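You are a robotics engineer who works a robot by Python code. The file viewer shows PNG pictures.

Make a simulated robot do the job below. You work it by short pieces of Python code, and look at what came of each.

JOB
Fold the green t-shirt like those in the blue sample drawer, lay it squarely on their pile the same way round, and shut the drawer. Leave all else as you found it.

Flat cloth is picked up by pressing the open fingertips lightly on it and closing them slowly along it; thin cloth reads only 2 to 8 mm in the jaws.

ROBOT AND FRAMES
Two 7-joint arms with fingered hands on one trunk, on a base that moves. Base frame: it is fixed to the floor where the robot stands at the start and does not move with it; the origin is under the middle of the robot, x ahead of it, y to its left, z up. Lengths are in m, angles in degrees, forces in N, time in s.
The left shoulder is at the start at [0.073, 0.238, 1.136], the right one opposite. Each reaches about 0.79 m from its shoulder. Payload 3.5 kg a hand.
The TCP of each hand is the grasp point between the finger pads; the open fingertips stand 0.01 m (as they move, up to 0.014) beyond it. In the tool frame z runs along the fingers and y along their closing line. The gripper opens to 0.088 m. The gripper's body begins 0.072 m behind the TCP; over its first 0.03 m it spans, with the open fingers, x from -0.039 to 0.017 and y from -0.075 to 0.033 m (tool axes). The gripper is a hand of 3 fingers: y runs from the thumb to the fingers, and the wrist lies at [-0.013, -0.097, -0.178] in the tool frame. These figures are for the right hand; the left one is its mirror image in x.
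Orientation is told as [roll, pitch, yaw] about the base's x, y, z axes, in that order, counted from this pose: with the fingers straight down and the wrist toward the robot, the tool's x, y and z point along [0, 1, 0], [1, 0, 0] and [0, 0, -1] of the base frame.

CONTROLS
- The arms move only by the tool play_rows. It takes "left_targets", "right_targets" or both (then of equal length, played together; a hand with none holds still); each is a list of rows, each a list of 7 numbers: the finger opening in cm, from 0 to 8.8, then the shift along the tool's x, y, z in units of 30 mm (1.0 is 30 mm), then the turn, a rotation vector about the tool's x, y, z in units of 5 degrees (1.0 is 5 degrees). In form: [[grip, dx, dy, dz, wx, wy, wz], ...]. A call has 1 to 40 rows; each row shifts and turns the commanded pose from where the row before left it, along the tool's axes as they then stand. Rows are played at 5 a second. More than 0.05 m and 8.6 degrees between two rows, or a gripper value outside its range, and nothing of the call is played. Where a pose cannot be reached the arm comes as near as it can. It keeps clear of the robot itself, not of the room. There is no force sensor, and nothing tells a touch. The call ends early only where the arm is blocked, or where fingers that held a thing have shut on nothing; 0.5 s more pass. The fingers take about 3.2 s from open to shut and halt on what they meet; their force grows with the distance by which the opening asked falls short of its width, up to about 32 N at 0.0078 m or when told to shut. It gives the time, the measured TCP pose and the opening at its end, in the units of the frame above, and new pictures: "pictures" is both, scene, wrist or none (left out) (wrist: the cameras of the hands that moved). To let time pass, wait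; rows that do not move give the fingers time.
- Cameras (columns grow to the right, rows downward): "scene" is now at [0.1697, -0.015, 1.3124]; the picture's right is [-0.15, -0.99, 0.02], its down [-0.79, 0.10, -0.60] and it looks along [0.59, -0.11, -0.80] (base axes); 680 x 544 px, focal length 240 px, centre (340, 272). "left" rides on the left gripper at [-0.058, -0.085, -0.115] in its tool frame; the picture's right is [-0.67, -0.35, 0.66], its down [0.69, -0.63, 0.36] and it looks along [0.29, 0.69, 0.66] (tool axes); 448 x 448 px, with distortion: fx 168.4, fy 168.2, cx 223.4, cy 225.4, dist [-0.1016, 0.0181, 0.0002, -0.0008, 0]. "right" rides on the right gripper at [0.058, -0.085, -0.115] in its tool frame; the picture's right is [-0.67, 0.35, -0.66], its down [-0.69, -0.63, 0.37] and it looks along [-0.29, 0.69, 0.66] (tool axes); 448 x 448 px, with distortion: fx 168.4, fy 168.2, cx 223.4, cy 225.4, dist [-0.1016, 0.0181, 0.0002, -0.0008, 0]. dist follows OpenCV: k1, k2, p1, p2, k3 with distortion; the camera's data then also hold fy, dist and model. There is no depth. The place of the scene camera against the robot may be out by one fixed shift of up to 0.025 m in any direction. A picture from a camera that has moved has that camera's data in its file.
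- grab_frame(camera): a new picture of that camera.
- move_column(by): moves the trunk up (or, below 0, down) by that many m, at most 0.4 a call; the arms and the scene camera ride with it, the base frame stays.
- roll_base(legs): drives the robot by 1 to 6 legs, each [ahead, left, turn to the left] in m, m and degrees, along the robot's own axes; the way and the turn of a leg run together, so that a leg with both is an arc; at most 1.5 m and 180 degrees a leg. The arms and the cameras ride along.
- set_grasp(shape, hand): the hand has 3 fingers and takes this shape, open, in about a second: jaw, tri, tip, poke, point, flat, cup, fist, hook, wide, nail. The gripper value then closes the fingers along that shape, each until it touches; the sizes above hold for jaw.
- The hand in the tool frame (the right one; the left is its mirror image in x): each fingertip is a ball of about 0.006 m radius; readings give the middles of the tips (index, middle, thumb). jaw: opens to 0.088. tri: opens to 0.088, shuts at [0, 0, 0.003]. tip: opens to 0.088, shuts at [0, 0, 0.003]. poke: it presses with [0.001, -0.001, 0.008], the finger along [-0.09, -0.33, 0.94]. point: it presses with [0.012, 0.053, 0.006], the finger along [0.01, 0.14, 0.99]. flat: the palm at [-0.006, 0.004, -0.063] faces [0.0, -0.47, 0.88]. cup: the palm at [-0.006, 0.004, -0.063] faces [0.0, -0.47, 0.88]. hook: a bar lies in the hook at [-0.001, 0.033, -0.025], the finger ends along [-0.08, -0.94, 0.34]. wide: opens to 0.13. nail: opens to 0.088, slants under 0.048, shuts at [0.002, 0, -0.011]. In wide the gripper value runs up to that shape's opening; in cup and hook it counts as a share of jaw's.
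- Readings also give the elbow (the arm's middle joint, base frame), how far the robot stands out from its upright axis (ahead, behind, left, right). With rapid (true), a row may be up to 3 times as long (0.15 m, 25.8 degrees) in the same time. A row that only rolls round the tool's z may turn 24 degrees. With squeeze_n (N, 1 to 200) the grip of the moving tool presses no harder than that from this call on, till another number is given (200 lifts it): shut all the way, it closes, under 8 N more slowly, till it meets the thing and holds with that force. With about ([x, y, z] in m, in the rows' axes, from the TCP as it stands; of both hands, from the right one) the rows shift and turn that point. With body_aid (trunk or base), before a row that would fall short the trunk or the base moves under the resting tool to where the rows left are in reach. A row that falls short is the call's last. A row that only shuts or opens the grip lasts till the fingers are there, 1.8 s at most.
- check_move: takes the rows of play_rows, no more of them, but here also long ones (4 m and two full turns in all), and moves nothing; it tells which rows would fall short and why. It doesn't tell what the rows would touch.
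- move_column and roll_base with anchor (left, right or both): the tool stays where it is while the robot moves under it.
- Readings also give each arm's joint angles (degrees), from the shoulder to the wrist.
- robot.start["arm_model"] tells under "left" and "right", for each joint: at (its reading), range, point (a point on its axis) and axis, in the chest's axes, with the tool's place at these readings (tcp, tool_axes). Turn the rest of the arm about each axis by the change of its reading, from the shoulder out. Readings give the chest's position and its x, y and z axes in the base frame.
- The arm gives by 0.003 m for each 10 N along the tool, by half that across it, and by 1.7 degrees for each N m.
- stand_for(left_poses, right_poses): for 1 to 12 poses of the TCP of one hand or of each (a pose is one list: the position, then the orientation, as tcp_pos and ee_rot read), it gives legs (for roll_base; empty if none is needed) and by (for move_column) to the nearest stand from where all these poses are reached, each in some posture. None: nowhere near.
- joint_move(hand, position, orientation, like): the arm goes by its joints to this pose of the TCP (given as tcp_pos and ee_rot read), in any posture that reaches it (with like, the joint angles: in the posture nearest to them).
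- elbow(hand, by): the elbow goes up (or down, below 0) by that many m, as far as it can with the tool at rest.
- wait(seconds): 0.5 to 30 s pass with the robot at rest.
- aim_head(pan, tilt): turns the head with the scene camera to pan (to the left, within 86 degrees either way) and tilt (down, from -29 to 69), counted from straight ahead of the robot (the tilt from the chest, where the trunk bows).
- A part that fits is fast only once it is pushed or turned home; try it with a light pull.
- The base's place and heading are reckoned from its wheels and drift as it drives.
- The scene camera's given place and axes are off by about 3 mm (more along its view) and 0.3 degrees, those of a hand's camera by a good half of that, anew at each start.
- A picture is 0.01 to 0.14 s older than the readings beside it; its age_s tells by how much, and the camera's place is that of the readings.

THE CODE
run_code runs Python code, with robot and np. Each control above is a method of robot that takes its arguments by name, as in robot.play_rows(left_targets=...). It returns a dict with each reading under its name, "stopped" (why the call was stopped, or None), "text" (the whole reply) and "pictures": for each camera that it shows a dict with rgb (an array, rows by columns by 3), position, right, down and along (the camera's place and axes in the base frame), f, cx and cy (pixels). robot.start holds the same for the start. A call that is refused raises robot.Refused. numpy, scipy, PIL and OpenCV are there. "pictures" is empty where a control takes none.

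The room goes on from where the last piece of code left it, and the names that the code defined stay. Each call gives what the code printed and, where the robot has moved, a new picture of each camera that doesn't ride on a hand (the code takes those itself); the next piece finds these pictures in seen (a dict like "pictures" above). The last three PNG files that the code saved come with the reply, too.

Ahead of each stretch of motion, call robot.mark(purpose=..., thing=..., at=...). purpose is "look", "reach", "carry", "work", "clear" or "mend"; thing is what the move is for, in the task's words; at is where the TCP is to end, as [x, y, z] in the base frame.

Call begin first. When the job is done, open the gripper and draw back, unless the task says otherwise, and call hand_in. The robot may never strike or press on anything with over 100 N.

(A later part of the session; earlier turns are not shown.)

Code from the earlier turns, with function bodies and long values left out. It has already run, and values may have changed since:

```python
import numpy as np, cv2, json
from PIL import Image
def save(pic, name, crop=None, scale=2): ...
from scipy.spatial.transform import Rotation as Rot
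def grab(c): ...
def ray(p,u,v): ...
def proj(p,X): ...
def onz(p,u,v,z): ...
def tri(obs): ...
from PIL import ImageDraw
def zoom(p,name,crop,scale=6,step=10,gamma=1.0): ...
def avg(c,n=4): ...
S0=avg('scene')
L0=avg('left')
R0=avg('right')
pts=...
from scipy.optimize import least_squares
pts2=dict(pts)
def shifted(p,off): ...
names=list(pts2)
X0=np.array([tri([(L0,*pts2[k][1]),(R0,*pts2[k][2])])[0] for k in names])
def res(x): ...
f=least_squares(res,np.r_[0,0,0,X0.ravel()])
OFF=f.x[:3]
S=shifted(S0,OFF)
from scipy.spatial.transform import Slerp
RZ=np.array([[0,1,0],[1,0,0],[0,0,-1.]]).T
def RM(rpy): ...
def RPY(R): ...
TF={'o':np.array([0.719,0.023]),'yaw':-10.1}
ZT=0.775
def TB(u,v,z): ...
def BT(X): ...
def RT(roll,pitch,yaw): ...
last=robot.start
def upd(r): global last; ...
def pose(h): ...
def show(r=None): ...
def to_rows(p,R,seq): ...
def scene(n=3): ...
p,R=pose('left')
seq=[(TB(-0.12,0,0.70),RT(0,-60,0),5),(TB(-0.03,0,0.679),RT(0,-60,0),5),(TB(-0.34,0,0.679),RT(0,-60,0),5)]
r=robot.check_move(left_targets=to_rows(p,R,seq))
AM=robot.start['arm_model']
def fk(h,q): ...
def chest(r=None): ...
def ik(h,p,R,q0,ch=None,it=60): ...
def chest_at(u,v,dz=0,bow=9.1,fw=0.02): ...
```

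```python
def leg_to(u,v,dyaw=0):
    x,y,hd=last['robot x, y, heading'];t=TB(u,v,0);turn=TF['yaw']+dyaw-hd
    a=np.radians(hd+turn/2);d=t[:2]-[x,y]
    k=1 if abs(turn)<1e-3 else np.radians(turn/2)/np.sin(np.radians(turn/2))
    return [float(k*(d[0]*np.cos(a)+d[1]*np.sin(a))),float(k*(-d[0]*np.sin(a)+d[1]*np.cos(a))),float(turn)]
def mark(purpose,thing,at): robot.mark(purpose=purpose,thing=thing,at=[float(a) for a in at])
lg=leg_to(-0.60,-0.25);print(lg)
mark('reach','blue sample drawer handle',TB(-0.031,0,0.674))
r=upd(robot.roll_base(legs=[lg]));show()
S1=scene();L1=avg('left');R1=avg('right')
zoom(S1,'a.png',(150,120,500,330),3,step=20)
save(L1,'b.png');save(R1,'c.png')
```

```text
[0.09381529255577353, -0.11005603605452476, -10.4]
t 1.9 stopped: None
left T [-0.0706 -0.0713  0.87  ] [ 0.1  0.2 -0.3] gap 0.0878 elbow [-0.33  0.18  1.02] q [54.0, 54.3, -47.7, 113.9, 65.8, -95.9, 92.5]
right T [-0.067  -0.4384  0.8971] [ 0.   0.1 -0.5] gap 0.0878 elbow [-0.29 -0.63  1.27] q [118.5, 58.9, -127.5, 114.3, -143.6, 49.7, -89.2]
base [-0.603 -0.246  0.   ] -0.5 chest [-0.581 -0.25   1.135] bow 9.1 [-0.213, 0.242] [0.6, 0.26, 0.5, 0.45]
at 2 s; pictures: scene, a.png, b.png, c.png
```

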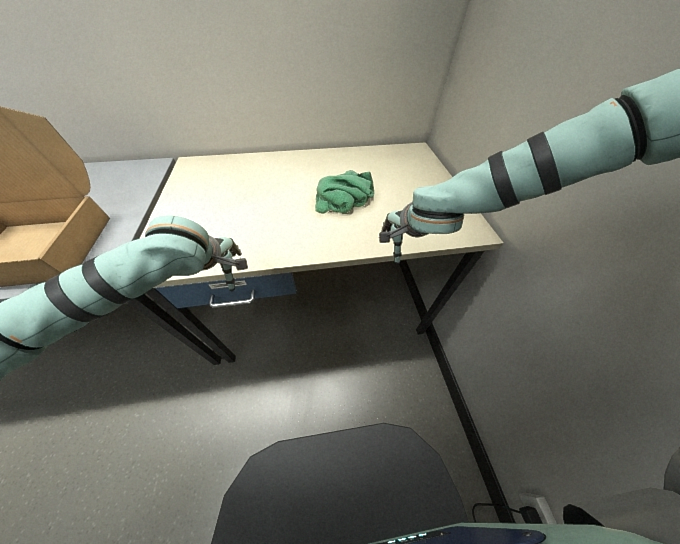

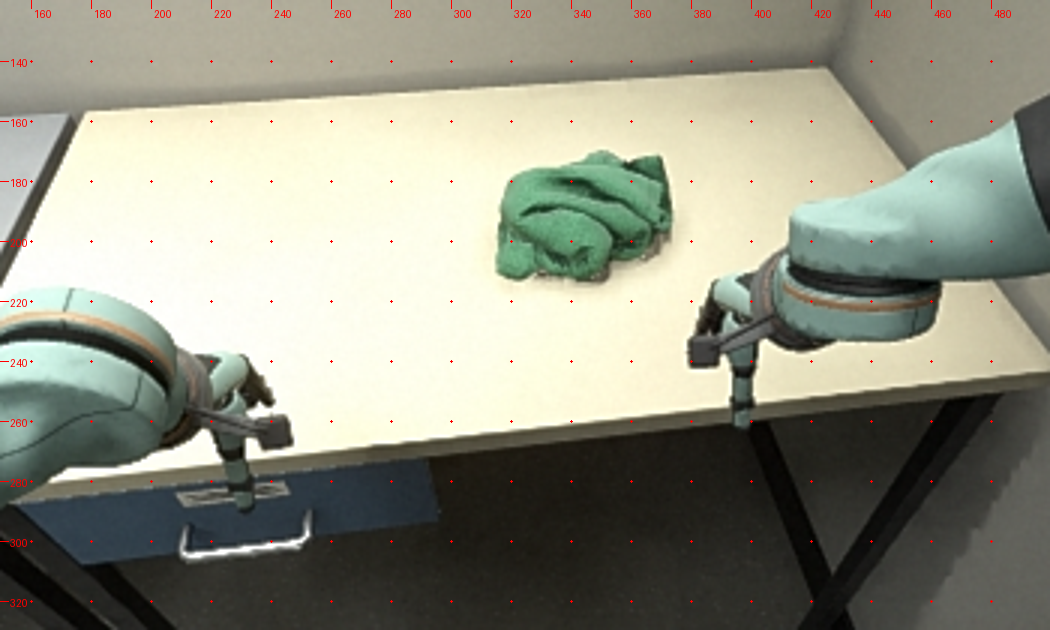

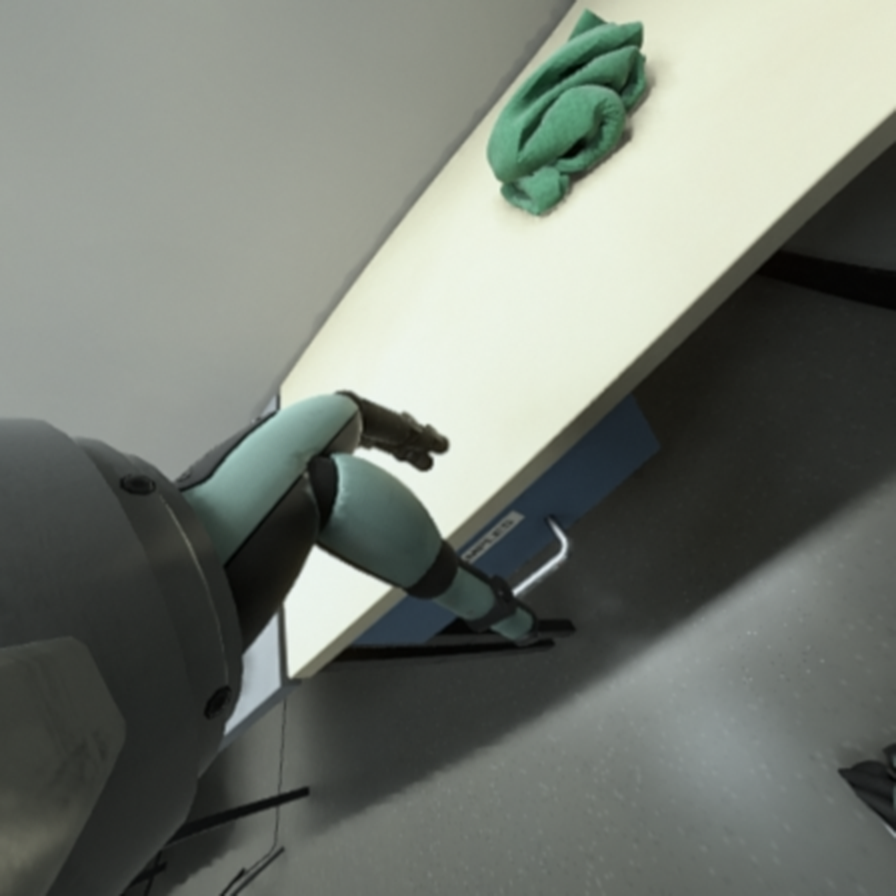

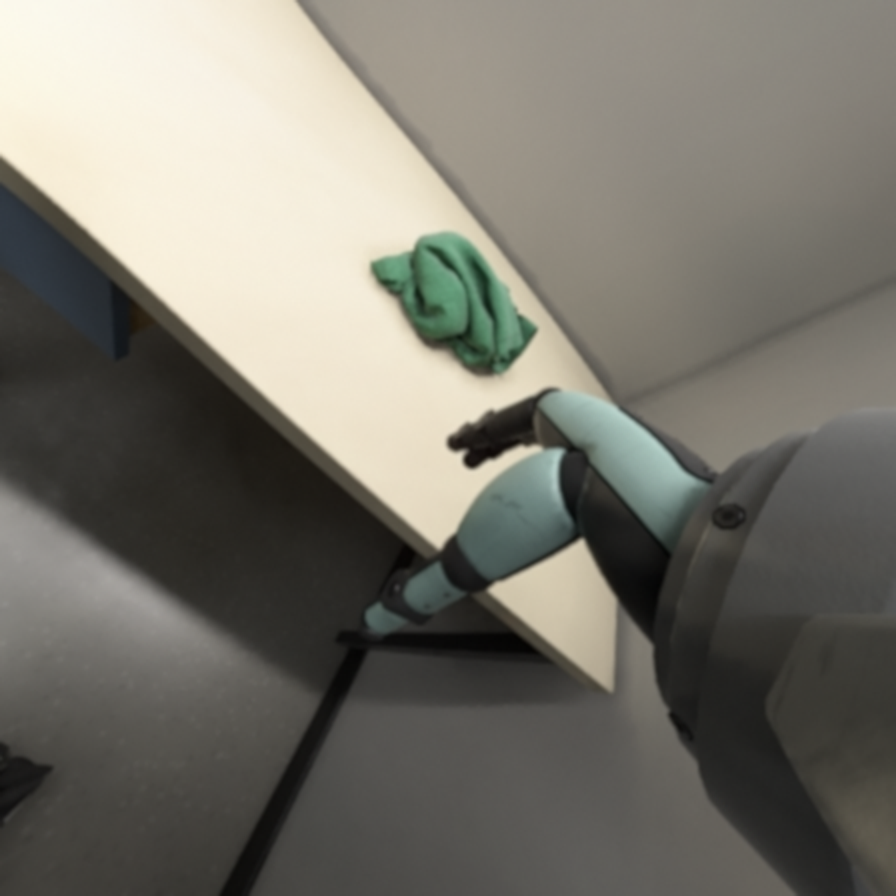

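```python
from scipy.interpolate import PchipInterpolator, CubicSpline
def offs():
    return Rot.from_euler('z',last['robot x, y, heading'][2]-0.3,degrees=True).apply(OFF)
def scene(n=3): return shifted(avg('scene',n),offs())
def overlay(p,name,lines,crop=None,scale=3,step=20,gamma=1):
    crop=crop or (0,0,p['rgb'].shape[1],p['rgb'].shape[0])
    zoom(p,name,crop,scale,step,gamma);im=Image.open(name);d=ImageDraw.Draw(im)
    for L in lines:
        L=np.array(L)
        if len(L)>1: L=np.vstack([np.linspace(L[i],L[i+1],12) for i in range(len(L)-1)])
        uv=(proj(p,L)-crop[:2]+.5)*scale
        if len(L)>1:d.line([tuple(a) for a in uv],fill=(255,0,255))
        else: x,y=uv[0];d.ellipse([x-3,y-3,x+3,y+3],outline=(255,0,255))
    im.save(name)
def path(h,wps,start=None):
    """wps: (pos, R, grip, nrows). smooth (pchip) through the waypoints -> list of poses"""
    p,R,g=start or (*pose(h),GR[h])
    ts=np.r_[0,np.cumsum([w[3] for w in wps])]
    P=np.array([p]+[w[0] for w in wps]);G=np.array([g]+[w[2] for w in wps])
    t=np.arange(1,ts[-1]+1)
    Pf=PchipInterpolator(ts,P)(t) if len(ts)>2 else np.array([p+(P[1]-p)*k/ts[-1] for k in t])
    Rf=Slerp(ts,Rot.from_matrix(np.array([R]+[w[1] for w in wps])))(t).as_matrix()
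    Gf=np.interp(t,ts,G)
    return list(zip(Pf,Rf,Gf))
GR={'left':8.8,'right':8.8}
CMD={}
def start_of(h): return CMD.get(h) or pose(h)
def go(left=None,right=None,check=False,force=False,quiet=False,**kw):
    a={};seqs={}
    for h,w in (('left',left),('right',right)):
        if w is None: continue
        p,R=start_of(h)
        seq=path(h,w,(p,R,GR[h])) if len(w[0])==4 else w
        seqs[h]=seq;a[h+'_targets']=to_rows(p,R,seq)
    if len(a)==2:
        n=max(len(v) for v in a.values())
        for v in a.values():
            while len(v)<n:v.append([v[-1][0],0,0,0,0,0,0])
    for k,v in a.items():
        v=np.array(v);print(k,len(v),'max step',(np.linalg.norm(v[:,1:4],axis=1).max()*.03).round(3),(np.linalg.norm(v[:,4:],axis=1).max()*5).round(1))
    if not force:
        c=robot.check_move(**a)
        bad=any('short' in k for k in c)
        if check or bad:
            print(c['text'])
            if bad: print('NOT PLAYED')
            return None
    r=upd(robot.play_rows(**a,**kw))
    for h,seq in seqs.items():
        GR[h]=float(seq[-1][2]);CMD[h]=(seq[-1][0],seq[-1][1])
        err=np.linalg.norm(pose(h)[0]-seq[-1][0])
        if r['stopped'] or err>0.008: print('!!',h,'err',err);CMD.pop(h)
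    extra={k:v for k,v in r.items() if k not in robot.start}
    if extra:print(extra)
    if not quiet: show()
    return r
HB=TB(-0.037,0,0.6795)
Rh=RT(0,-45,0)
pre=HB-0.05*Rh[:,2]
mark('reach','blue sample drawer handle',pre)
r=go(left=[(TB(-0.10,-0.02,0.78),RT(0,-30,0),5.5,5),(pre,Rh,3.6,4)])
S1=scene();L1=avg('left')
bar=[TB(0,0.06,0.678),TB(-0.037,0.06,0.6795),TB(-0.037,-0.06,0.6795),TB(0,-0.06,0.678)]
edge=[TB(0,0.264,ZT),TB(0,-0.846,ZT),TB(0.66,-0.846,ZT),TB(0.66,0.264,ZT),TB(0,0.264,ZT)]
overlay(S1,'a.png',[bar,edge],(130,120,520,340),3)
overlay(L1,'b.png',[bar,edge[:2]],(100,50,400,350),3)
```

```text
left_targets 9 max step 0.025 6.0
{"left joints allow a turn about the tool's z of": [140.0, -110.0]}
t 4.9 stopped: None
left T [-0.0728  0.      0.7164] [  0.2 -45.2  -0.3] gap 0.0349 elbow [-0.46  0.18  0.91] q [20.5, 45.9, -52.4, 93.0, -48.5, -55.2, 130.5]
right T [-0.0672 -0.4379  0.8972] [ 0.   0.1 -0.5] gap 0.0878 elbow [-0.29 -0.63  1.27] q [118.3, 58.7, -127.4, 114.0, -143.5, 49.6, -89.3]
base [-0.603 -0.246  0.   ] -0.5 chest [-0.582 -0.25   1.136] bow 9.0 [-0.213, 0.242] [0.6, 0.26, 0.51, 0.45]
at 5 s; pictures: scene, a.png, b.png
```

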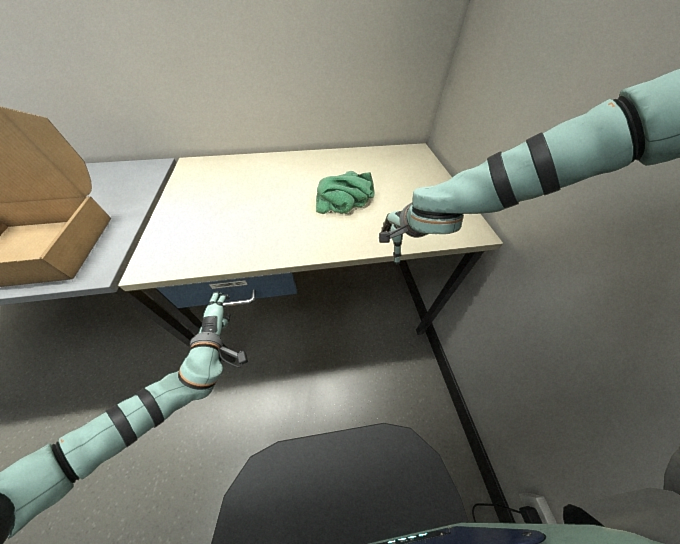

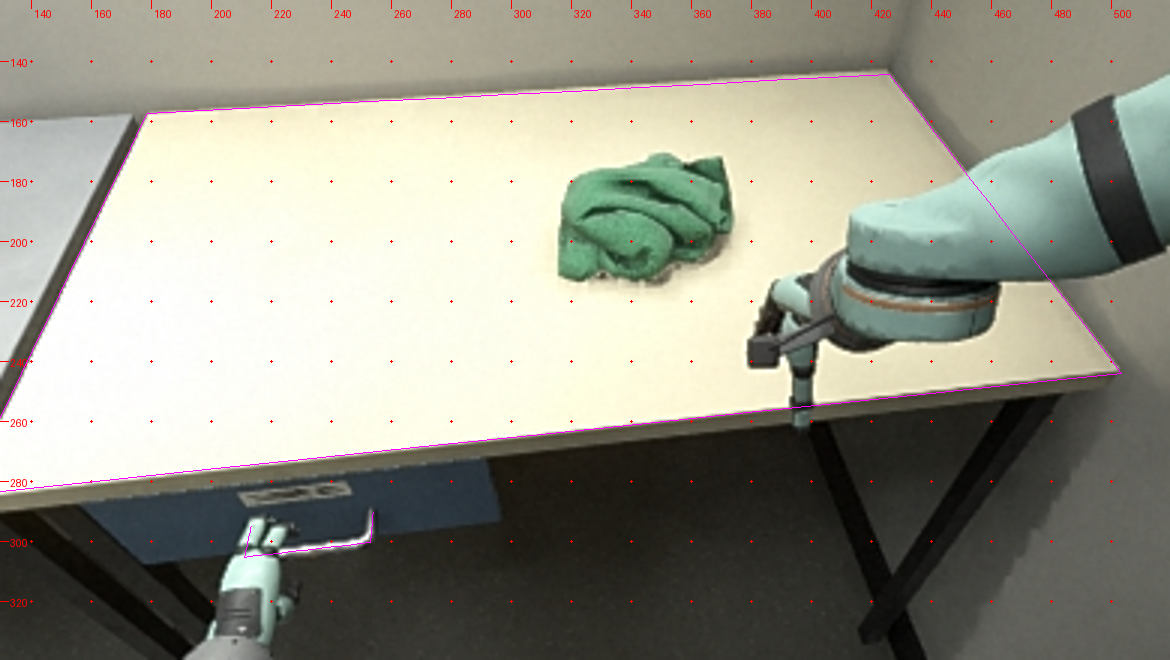

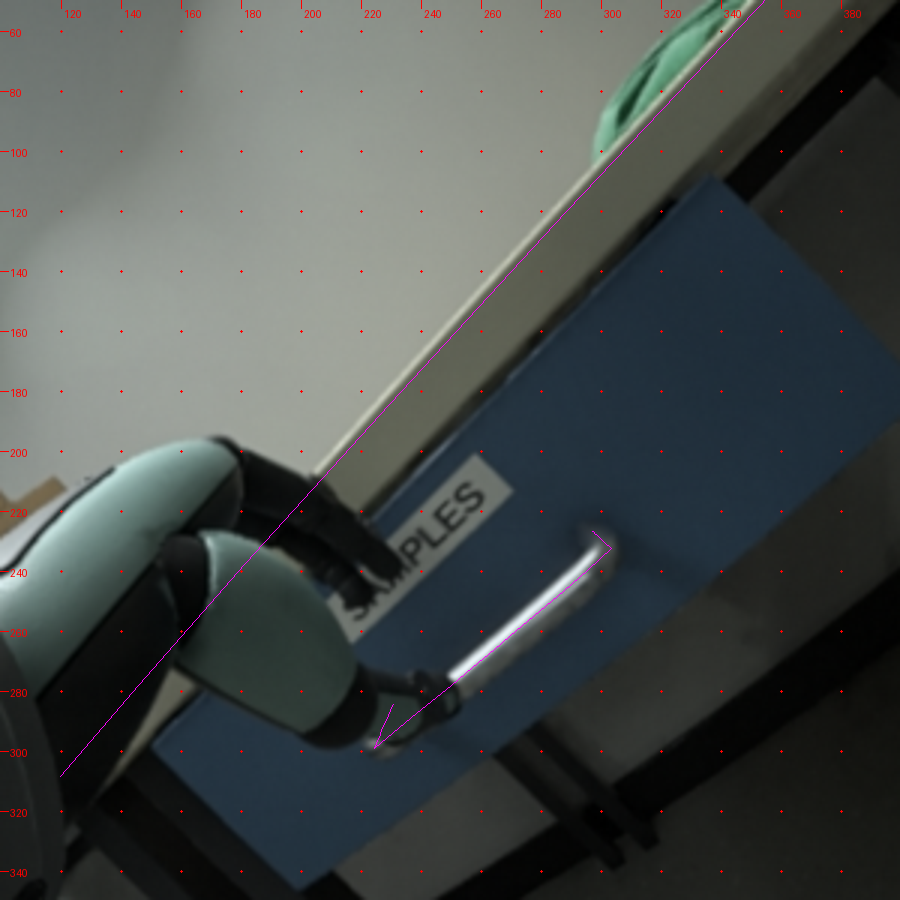

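```python
gp=HB+0.008*Rh[:,2]
mark('reach','blue sample drawer handle',gp)
r=go(left=[(gp,Rh,3.4,4),(gp,Rh,0,1)],quiet=True)
print(r['left_finger_gap'],r['left_fingertips'],BT(r['left_tcp_pos']))
U=TB(1,0,0)-TB(0,0,0);V=TB(0,1,0)-TB(0,0,0);Z=np.array([0,0,1.])
if r['left_finger_gap']>0.003 or True:
    L=avg('left',2);save(L,'b.png')
show()
```

```text
left_targets 5 max step 0.024 0.0
{"left joints allow a turn about the tool's z of": [150.0, -130.0]}
0.0018 [[-0.0038, 0.0008, 0.0008], [0.0096, -0.0022, -0.0003], [0.0, -0.0041, 0.0008]] [-3.14382753e-02  2.91286608e-04  6.71300000e-01]
t 7.7 stopped: None
left T [-3.140e-02  3.000e-04  6.713e-01] [  0.1 -45.   -0.2] gap 0.0018 elbow [-0.42  0.14  0.9 ] q [26.7, 38.1, -54.4, 74.0, -58.5, -50.1, 141.0]
right T [-0.0658 -0.4374  0.8965] [-0.1  0.1 -0.5] gap 0.0878 elbow [-0.29 -0.63  1.27] q [118.4, 58.8, -127.5, 114.1, -143.6, 49.7, -89.2]
base [-0.603 -0.246  0.   ] -0.5 chest [-0.58  -0.249  1.136] bow 9.2 [-0.213, 0.242] [0.6, 0.26, 0.47, 0.45]
at 8 s; pictures: scene, b.png
```

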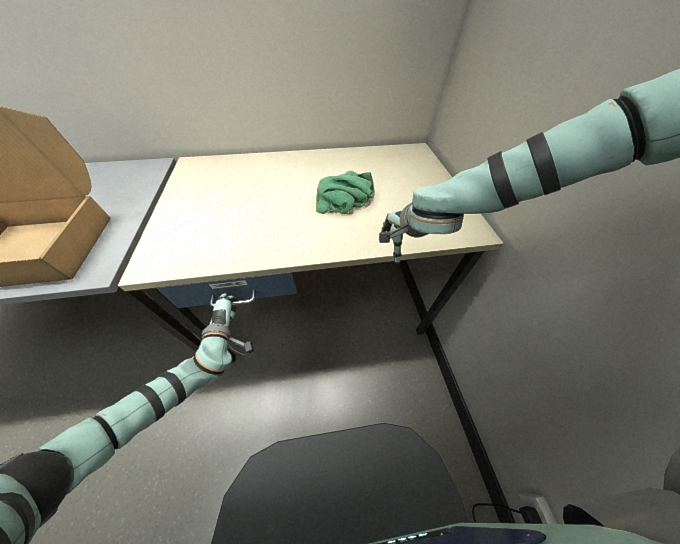

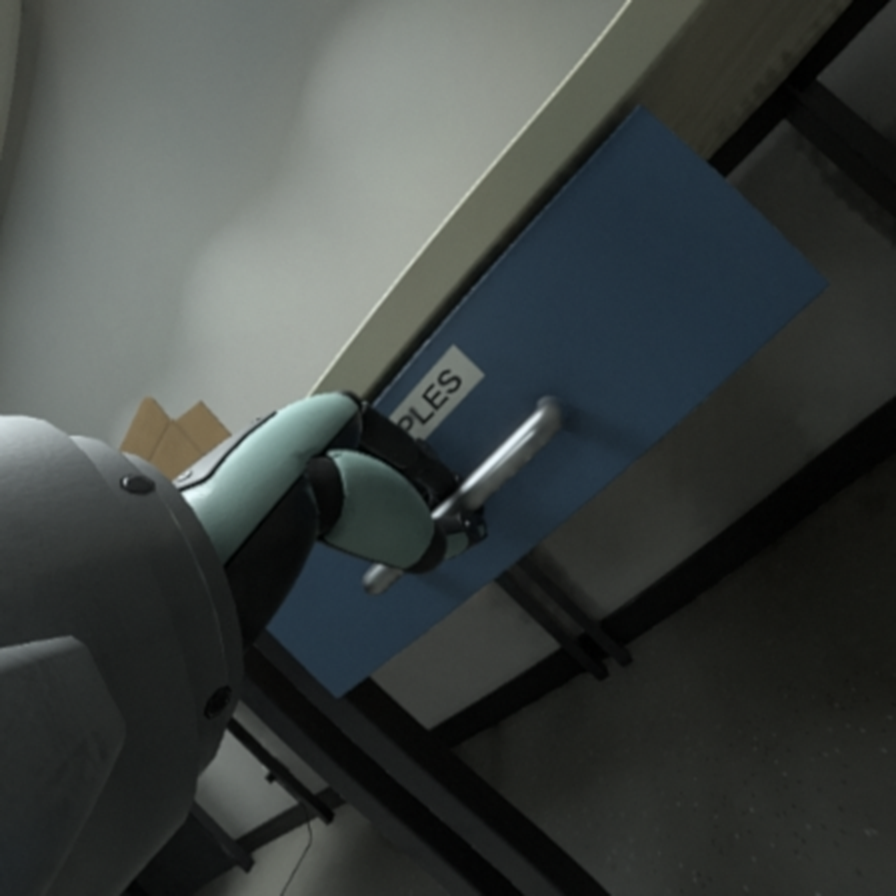

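```python
mark('work','blue sample drawer',gp-0.24*U)
r=go(left=[(gp-0.02*U,Rh,0,2),(gp-0.22*U,Rh,0,8),(gp-0.24*U,Rh,0,2)])
S2=scene(4)
zoom(S2,'a.png',(100,250,330,430),5,gamma=.8)
```

```text
left_targets 12 max step 0.031 0.0
{"left joints allow a turn about the tool's z of": [300.0, -40.0]}
t 10.5 stopped: None
left T [-2.653e-01  2.000e-04  6.714e-01] [  0.  -45.2   0.1] gap 0.0 elbow [-0.58  0.2   0.91] q [-3.9, 48.2, -57.7, 103.4, -67.2, -71.7, 145.1]
right T [-0.0658 -0.4374  0.8965] [-0.1  0.1 -0.5] gap 0.0878 elbow [-0.29 -0.63  1.27] q [118.6, 58.9, -127.5, 114.3, -143.6, 49.8, -89.2]
base [-0.603 -0.246  0.   ] -0.5 chest [-0.579 -0.249  1.135] bow 9.2 [-0.213, 0.242] [0.6, 0.26, 0.53, 0.45]
at 11 s; pictures: scene, a.png
```

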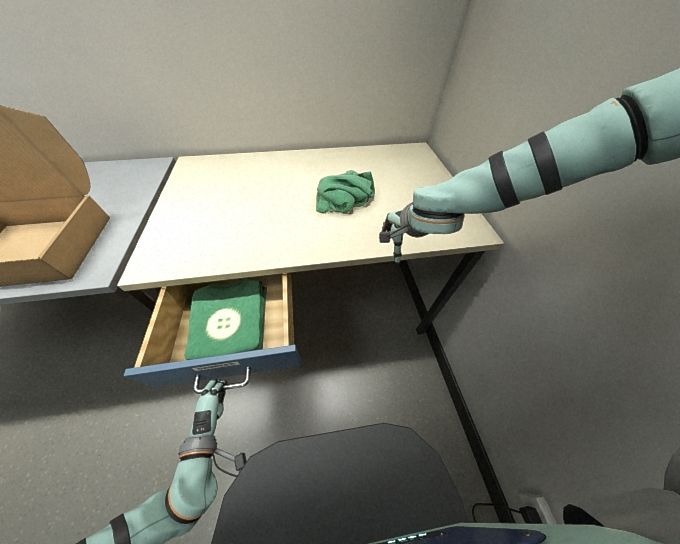

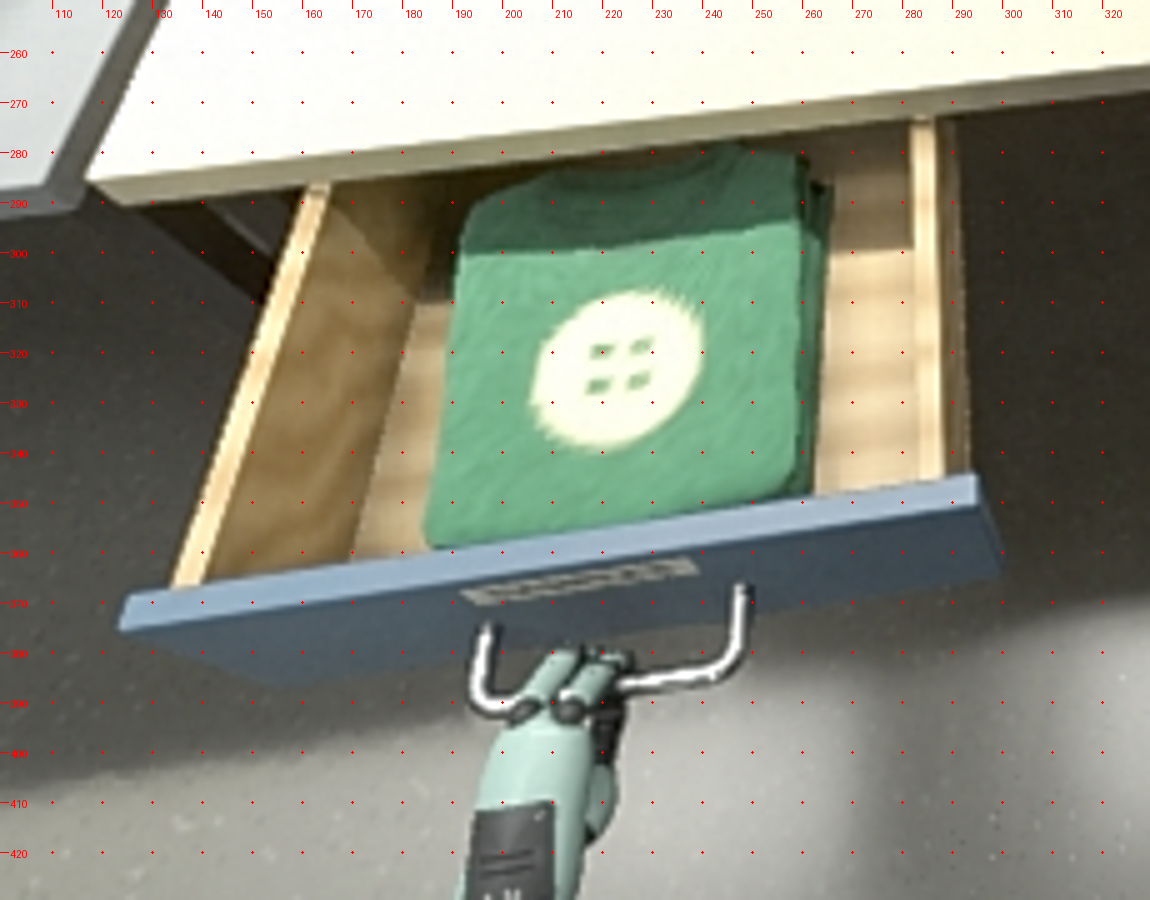

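```python
np.set_printoptions(suppress=True,precision=4)
def ortho(p,name,z,u0,u1,v0,v1,res=0.001,gamma=1,grid=0.05,ret=False):
    us=np.arange(u1,u0,-res);vs=np.arange(v1,v0,-res)
    UU,VV=np.meshgrid(us,vs,indexing='ij')
    X=TB(0,0,z)+UU.reshape(-1,1)*(TB(1,0,0)-TB(0,0,0))+VV.reshape(-1,1)*(TB(0,1,0)-TB(0,0,0))
    uv=proj(p,X).astype(np.float32)
    uv[(X-p['position'])@p['along']<0.01]=-100
    a=cv2.remap(p['rgb'],uv[:,0].reshape(UU.shape),uv[:,1].reshape(UU.shape),cv2.INTER_CUBIC)
    if ret: return a,us,vs
    if gamma!=1:a=(255*(a/255.)**gamma).astype(np.uint8)
    im=Image.fromarray(a);d=ImageDraw.Draw(im)
    gu=np.arange(np.ceil(u0/grid),np.floor(u1/grid)+1)*grid;gv=np.arange(np.ceil(v0/grid),np.floor(v1/grid)+1)*grid
    for u in gu:
        d.text((2,(u1-u)/res-5),'%.2f'%u,fill=(255,0,0))
        for v in gv:
            x=(v1-v)/res;y=(u1-u)/res;d.ellipse([x-1.5,y-1.5,x+1.5,y+1.5],fill=(255,0,0))
    for v in gv:d.text(((v1-v)/res-12,2),'%.2f'%v,fill=(255,0,0))
    im.save(name)
print('face top',BT(onz(S2,123.5,375.7,0.745)),BT(onz(S2,295,350.3,0.745)),'handle',BT(onz(S2,240,384,0.6795)))
mark('work','blue sample drawer',gp-0.29*U)
r=go(left=[(gp-0.26*U,Rh,0,3)],quiet=True);e=BT(r['left_tcp_pos'])[0]-BT(gp-0.26*U)[0];print('lag',e)
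if e<0.010:
    r=go(left=[(gp-0.29*U,Rh,0,3)],quiet=True);e=BT(r['left_tcp_pos'])[0]-BT(gp-0.29*U)[0];print('lag',e)
show()
S3=scene(6)
zoom(S3,'a.png',(100,250,330,450),5,gamma=.8)
ortho(S3,'b.png',0.68,-0.35,0.1,-0.25,0.25,res=0.0005)
```

```text
face top [-0.231   0.1846  0.745 ] [-0.2297 -0.1842  0.745 ] handle [-0.2684 -0.0434  0.6795]
left_targets 3 max step 0.007 0.0
{"left joints allow a turn about the tool's z of": [280.0, 0.0]}
lag 0.00660103142646451
left_targets 3 max step 0.01 0.0
{"left joints allow a turn about the tool's z of": [280.0, 0.0]}
lag 0.006547830323542891
t 12.4 stopped: None
left T [-0.3148  0.0001  0.6715] [ -0.1 -45.3   0. ] gap 0.0 elbow [-0.61  0.2   0.92] q [-10.1, 48.7, -58.9, 105.0, -72.0, -75.7, 148.4]
right T [-0.0658 -0.4373  0.8965] [-0.1  0.2 -0.5] gap 0.0878 elbow [-0.29 -0.63  1.27] q [118.6, 58.9, -127.5, 114.3, -143.6, 49.7, -89.2]
base [-0.603 -0.246  0.   ] -0.5 chest [-0.579 -0.249  1.135] bow 9.2 [-0.213, 0.242] [0.6, 0.26, 0.53, 0.45]
at 12 s; pictures: scene, a.png, b.png
```

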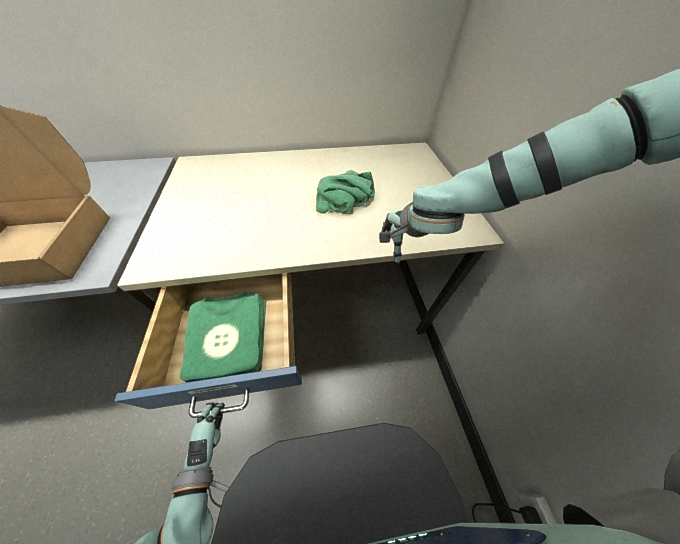

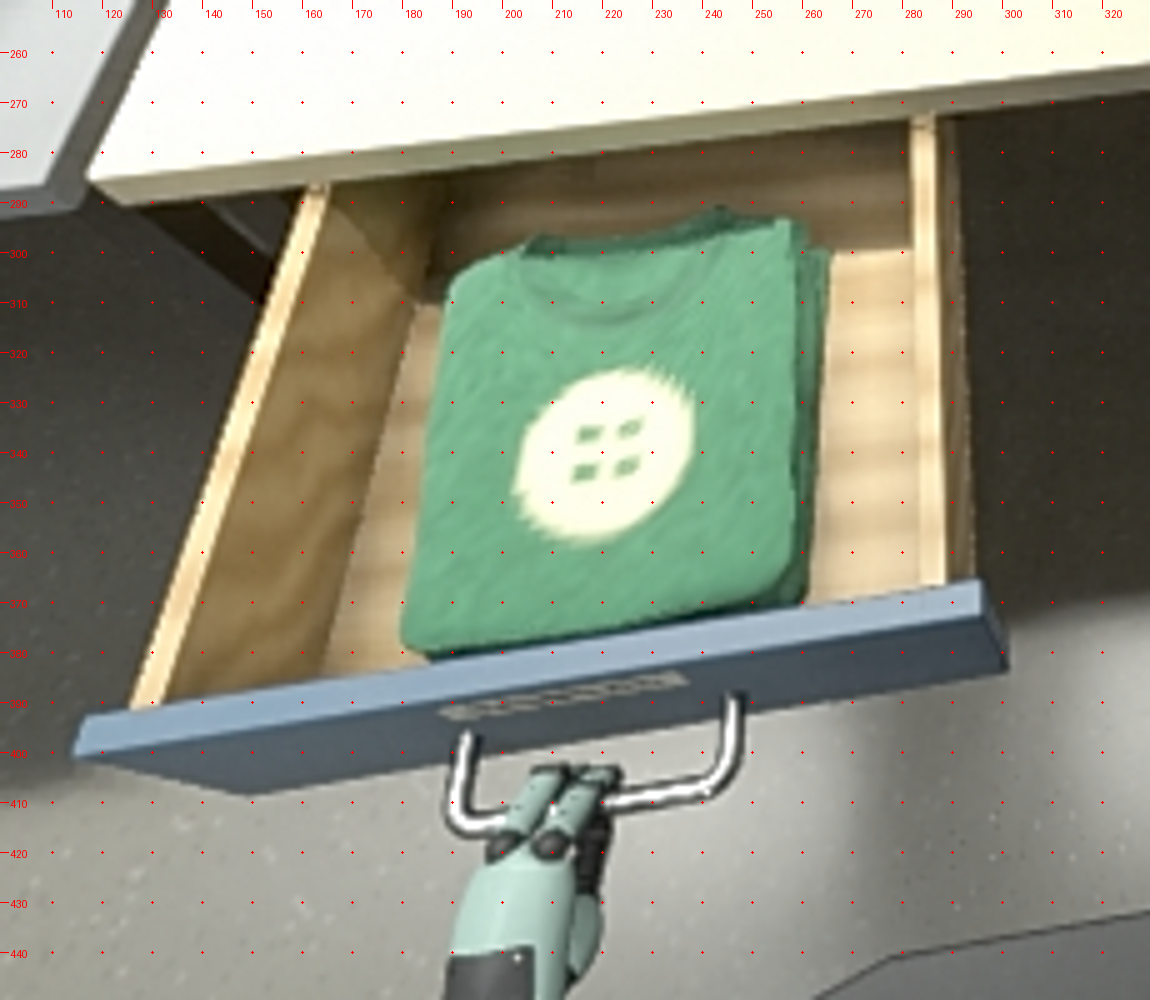

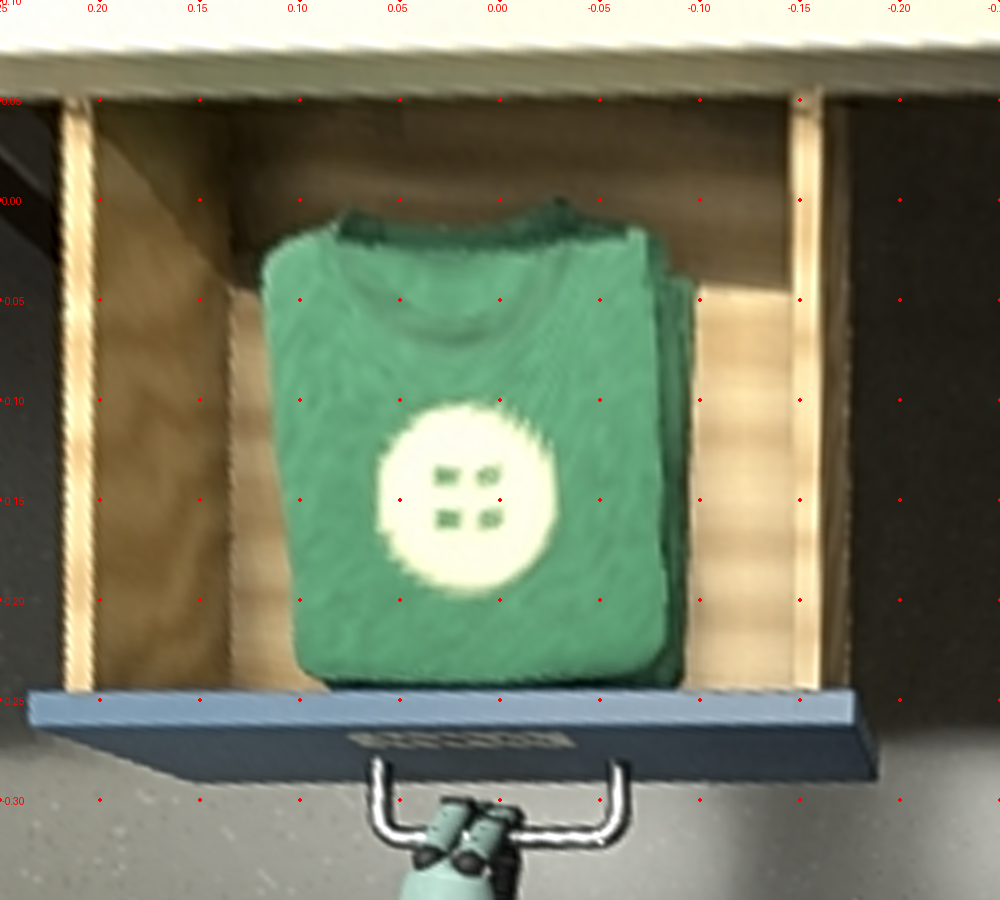

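```python
def cen(p,box,z):
    a,us,vs=ortho(p,None,z,*box,res=0.0005,ret=True)
    w=np.clip((a[...,0].astype(float)-130)/100,0,1)
    return (w.sum(1)@us/w.sum(),w.sum(0)@vs/w.sum(),np.sqrt(w.sum()/np.pi)*0.001)
for z in (0.66,0.68,0.70,0.72):
    k=(1.308-z)/(1.308-0.68)
    cu=lambda u:-0.44+(u+0.44)*k; cv_=lambda v:-0.26+(v+0.26)*k
    a=cen(S2,(cu(-0.16),cu(-0.04),cv_(-0.045),cv_(0.08)),z);b=cen(S3,(cu(-0.21),cu(-0.09),cv_(-0.045),cv_(0.08)),z)
    print(z,np.round(a,4),np.round(b,4),a[0]-b[0])
for P_,uv in ((S2,[(123.5,375.7),(295,350.3),(240,384)]),(S3,[(114,401),(295.5,372.5),(240,407.5)])):
    print([BT(onz(P_,*a,z)) for a,z in zip(uv,(0.745,0.745,0.6795))])
print(BT(S3['position']))
S3=scene(12)
zoom(S3,'a.png',(170,280,280,390),10,gamma=.9)
R1=avg('right');save(R1,'c.png');L1=avg('left');save(L1,'b.png')
```

```text
0.66 [-0.0885  0.0251  0.0934] [-0.1394  0.0252  0.0926] 0.050945260777245746
0.68 [-0.0991  0.0167  0.0905] [-0.1485  0.0169  0.0897] 0.04938280773757979
0.7 [-0.1098  0.0084  0.0876] [-0.1576  0.0086  0.0869] 0.04781874898828167
0.72 [-0.1204  0.      0.0847] [-0.1667  0.0002  0.084 ] 0.046252676571416906
[array([-0.231 ,  0.1846,  0.745 ]), array([-0.2297, -0.1842,  0.745 ]), array([-0.2684, -0.0434,  0.6795])]
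[array([-0.2806,  0.1855,  0.745 ]), array([-0.2798, -0.1829,  0.745 ]), array([-0.3194, -0.0477,  0.6795])]
[-0.4336 -0.2446  1.3073]
at 12 s; pictures: a.png, c.png, b.png
```

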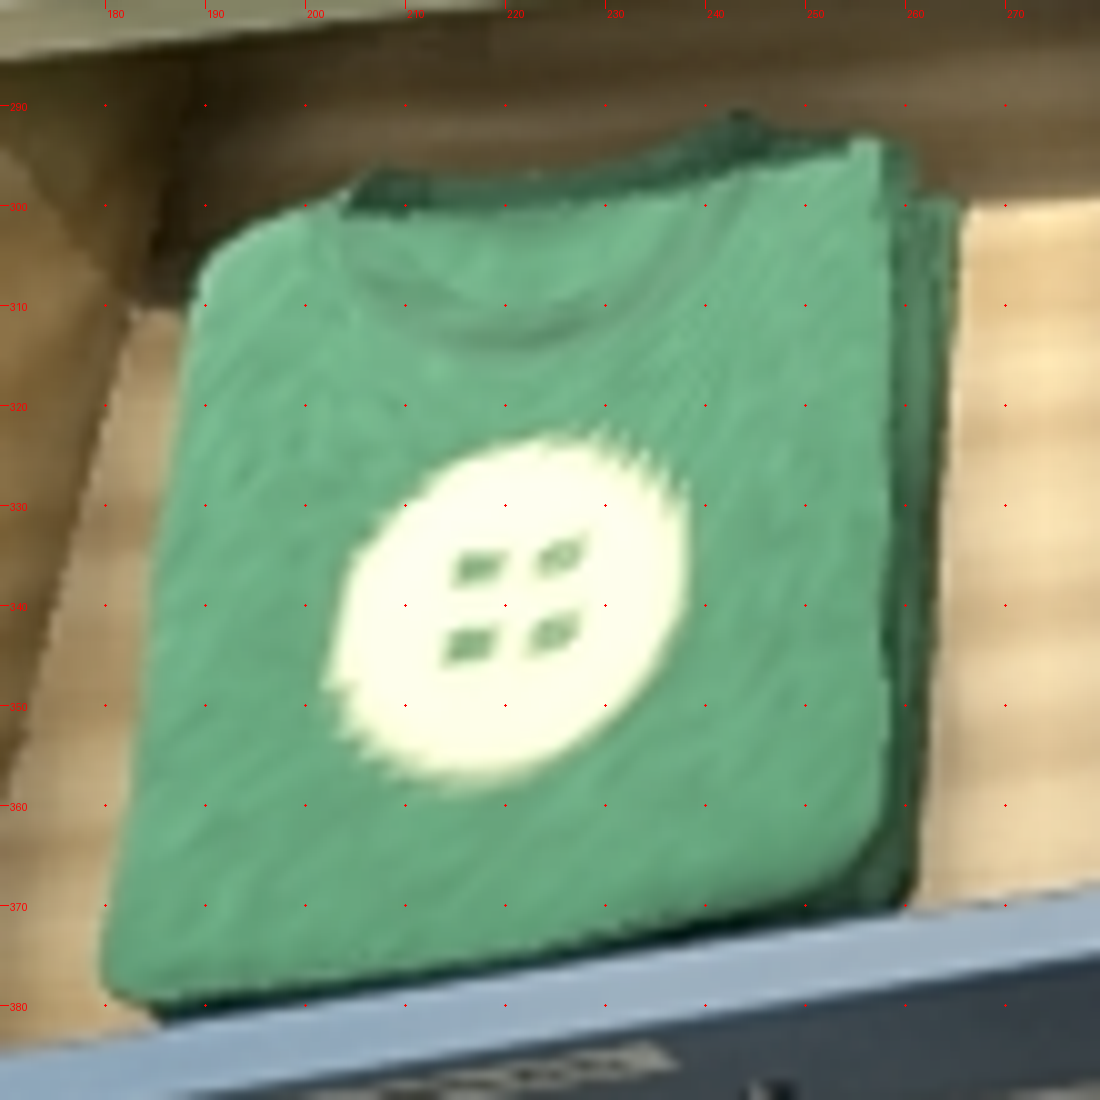

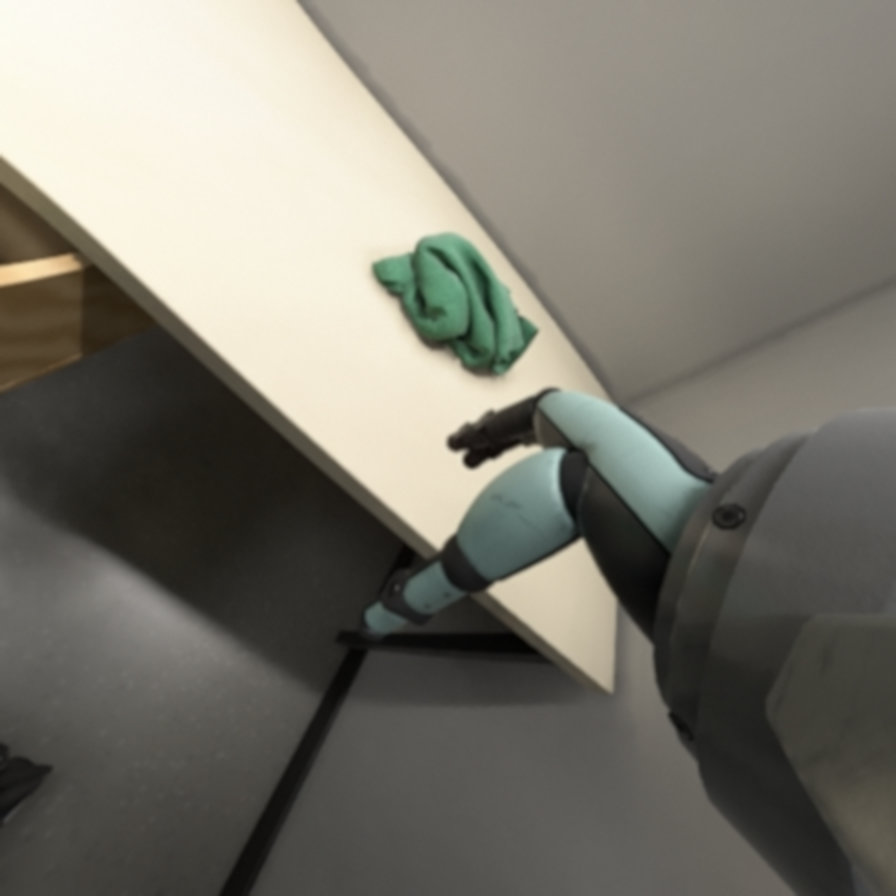

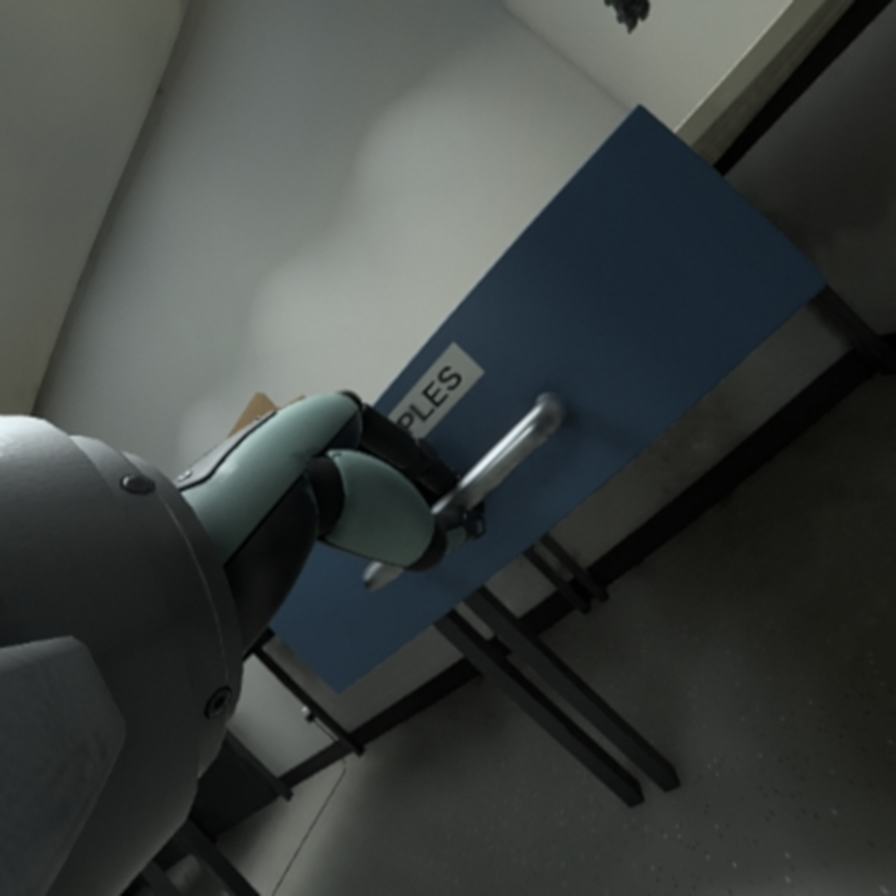

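```python
SAMPLE=S3
mark('work','blue sample drawer',gp+0.008*U)
r=go(left=[(gp-0.27*U,Rh,0,2),(gp-0.02*U,Rh,0,8),(gp+0.008*U,Rh,0,3)])
S=scene(3);L=avg('left',2)
overlay(S,'a.png',[bar,edge],(130,230,330,340),5)
overlay(L,'b.png',[bar,edge[:2]],(100,20,448,400),2.5)
```

```text
left_targets 13 max step 0.04 0.0
{"left joints allow a turn about the tool's z of": [150.0, -130.0]}
t 15.5 stopped: None
left T [-0.0275  0.0005  0.6712] [ -0.  -45.4   0. ] gap 0.0 elbow [-0.42  0.14  0.9 ] q [27.6, 37.7, -54.6, 72.7, -58.9, -50.0, 141.9]
right T [-0.067  -0.4372  0.8973] [-0.1  0.1 -0.5] gap 0.0878 elbow [-0.29 -0.63  1.27] q [118.6, 58.8, -127.5, 114.1, -143.4, 49.7, -89.4]
base [-0.603 -0.246  0.   ] -0.5 chest [-0.581 -0.249  1.134] bow 9.1 [-0.213, 0.242] [0.6, 0.26, 0.47, 0.45]
at 15 s; pictures: scene, a.png, b.png
```

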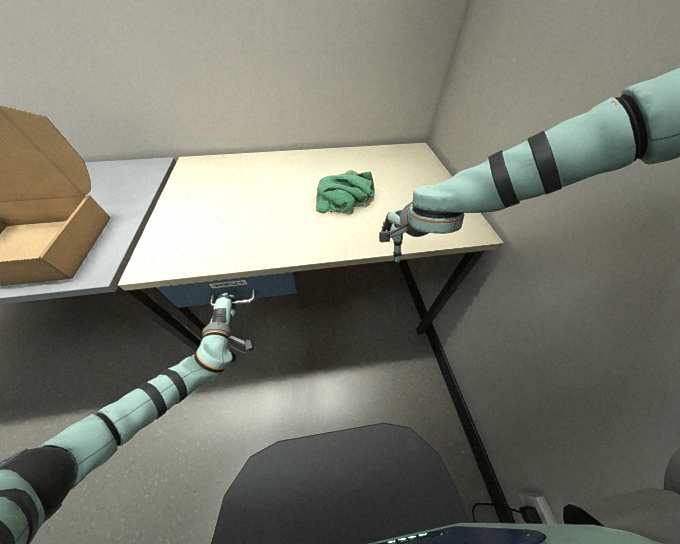

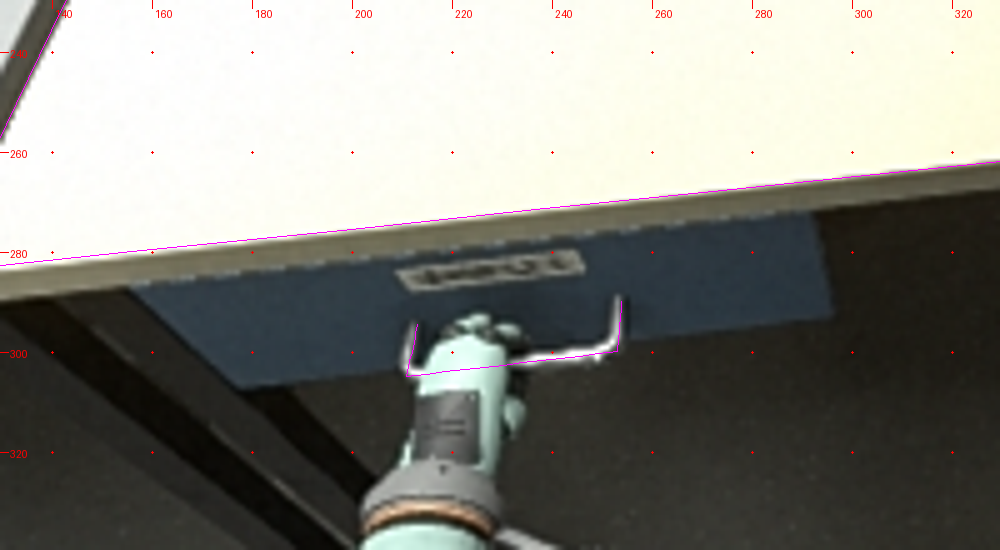

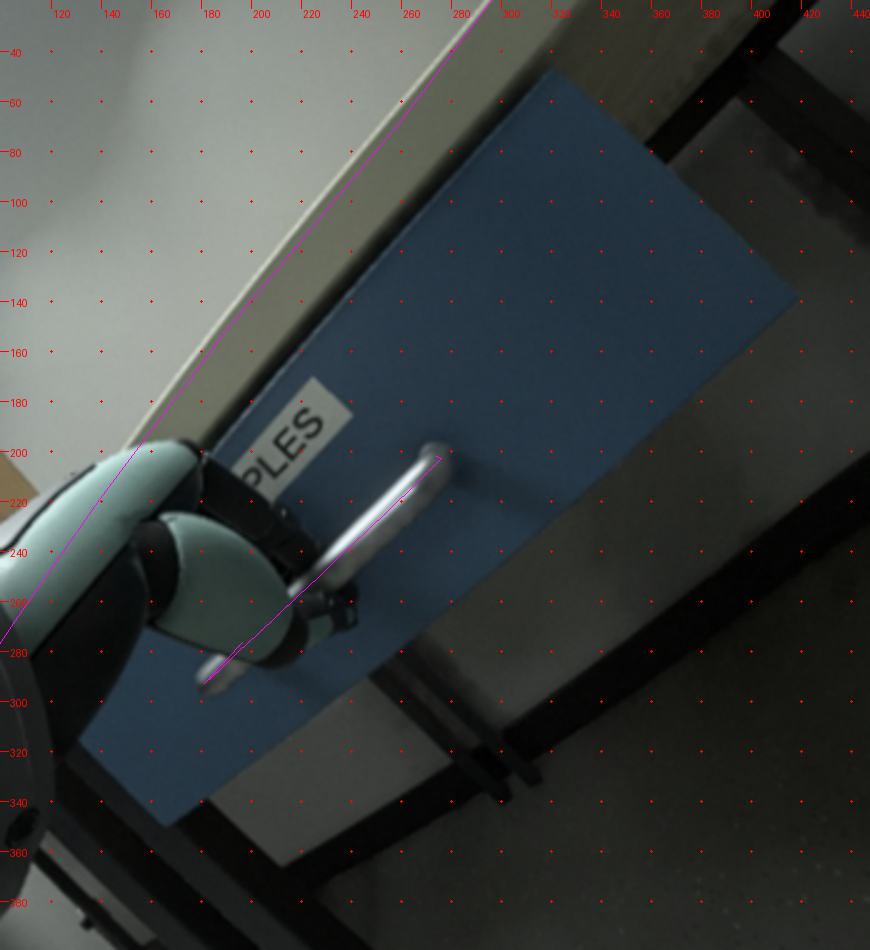

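```python
Lr=TB(-0.19,-0.08,0.97);Rr=TB(-0.19,-0.47,0.97)
mark('clear','blue sample drawer handle',Lr)
r=go(left=[(gp,Rh,3.0,1),(gp,Rh,3.0,1)],quiet=True)
print(r['left_finger_gap'])
r=go(left=[(gp-0.05*Rh[:,2],Rh,3.2,3),(TB(-0.14,-0.03,0.82),RT(0,-25,0),4.5,4),(Lr,RT(0,0,0),6,5)],
     right=[(pose('right')[0],pose('right')[1],8.8,3),(Rr,RT(0,0,0),6,9)])
lg=leg_to(-0.29,-0.27);print(lg)
mark('reach','green t-shirt',TB(0.12,-0.49,0.97))
r=upd(robot.roll_base(legs=[lg]));CMD.clear();show();print(r['text'][:200])
S=scene(4);L=avg('left');R_=avg('right')
overlay(S,'a.png',[edge],None,2,step=40)
save(R_,'c.png');save(L,'b.png')
```

```text
left_targets 2 max step 0.008 0.0
{"left joints allow a turn about the tool's z of": [150.0, -130.0]}
0.0241
left_targets 12 max step 0.038 5.0
right_targets 12 max step 0.027 0.1
{"left joints allow a turn about the tool's z of": [140.0, -30.0], "right joints allow a turn about the tool's z of": [300.0, -40.0]}
t 20.0 stopped: None
left T [-0.1911 -0.0797  0.972 ] [ 0.2 -0.1  0.2] gap 0.0612 elbow [-0.33  0.2   1.04] q [54.7, 57.5, -33.5, 142.8, 100.1, -136.4, 126.2]
right T [-0.1906 -0.4702  0.9714] [0. 0. 0.] gap 0.0616 elbow [-0.39 -0.71  1.29] q [129.7, 83.9, -125.6, 144.1, -145.6, 67.2, -101.0]
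base [-0.603 -0.246  0.   ] -0.5 chest [-0.582 -0.25   1.135] bow 9.1 [-0.213, 0.242] [0.47, 0.26, 0.52, 0.54]
[0.31352597127898457, -0.022700820389632833, 0.5]
t 22.7 stopped: None
left T [ 0.1245 -0.1008  0.9711] [0.2 0.  0.7] gap 0.0612 elbow [-0.02  0.17  1.04] q [54.7, 57.4, -33.5, 142.7, 100.0, -136.4, 126.1]
right T [ 0.1275 -0.4913  0.9709] [0.  0.1 0.5] gap 0.0619 elbow [-0.07 -0.74  1.29] q [129.8, 84.1, -125.6, 144.1, -145.5, 67.2, -101.1]
base [-0.287 -0.277  0.   ] 0.3 chest [-0.265 -0.274  1.135] bow 9.2 [-0.212, 0.242] [0.47, 0.26, 0.52, 0.54]
clock: 22.7
left_tcp_pos: [0.8239, -0.0981, 0.9711]
left_ee_rot: [0.2, 0.0, -9.4]
left_finger_gap: 0.0612
left_shape: jaw
left_fingertips: [[-0.0051, 0.0356, 0.004], [0.0092, 0.035, 0.0034], [-0.0001,
at 23 s; pictures: scene, a.png, c.png, b.png
```

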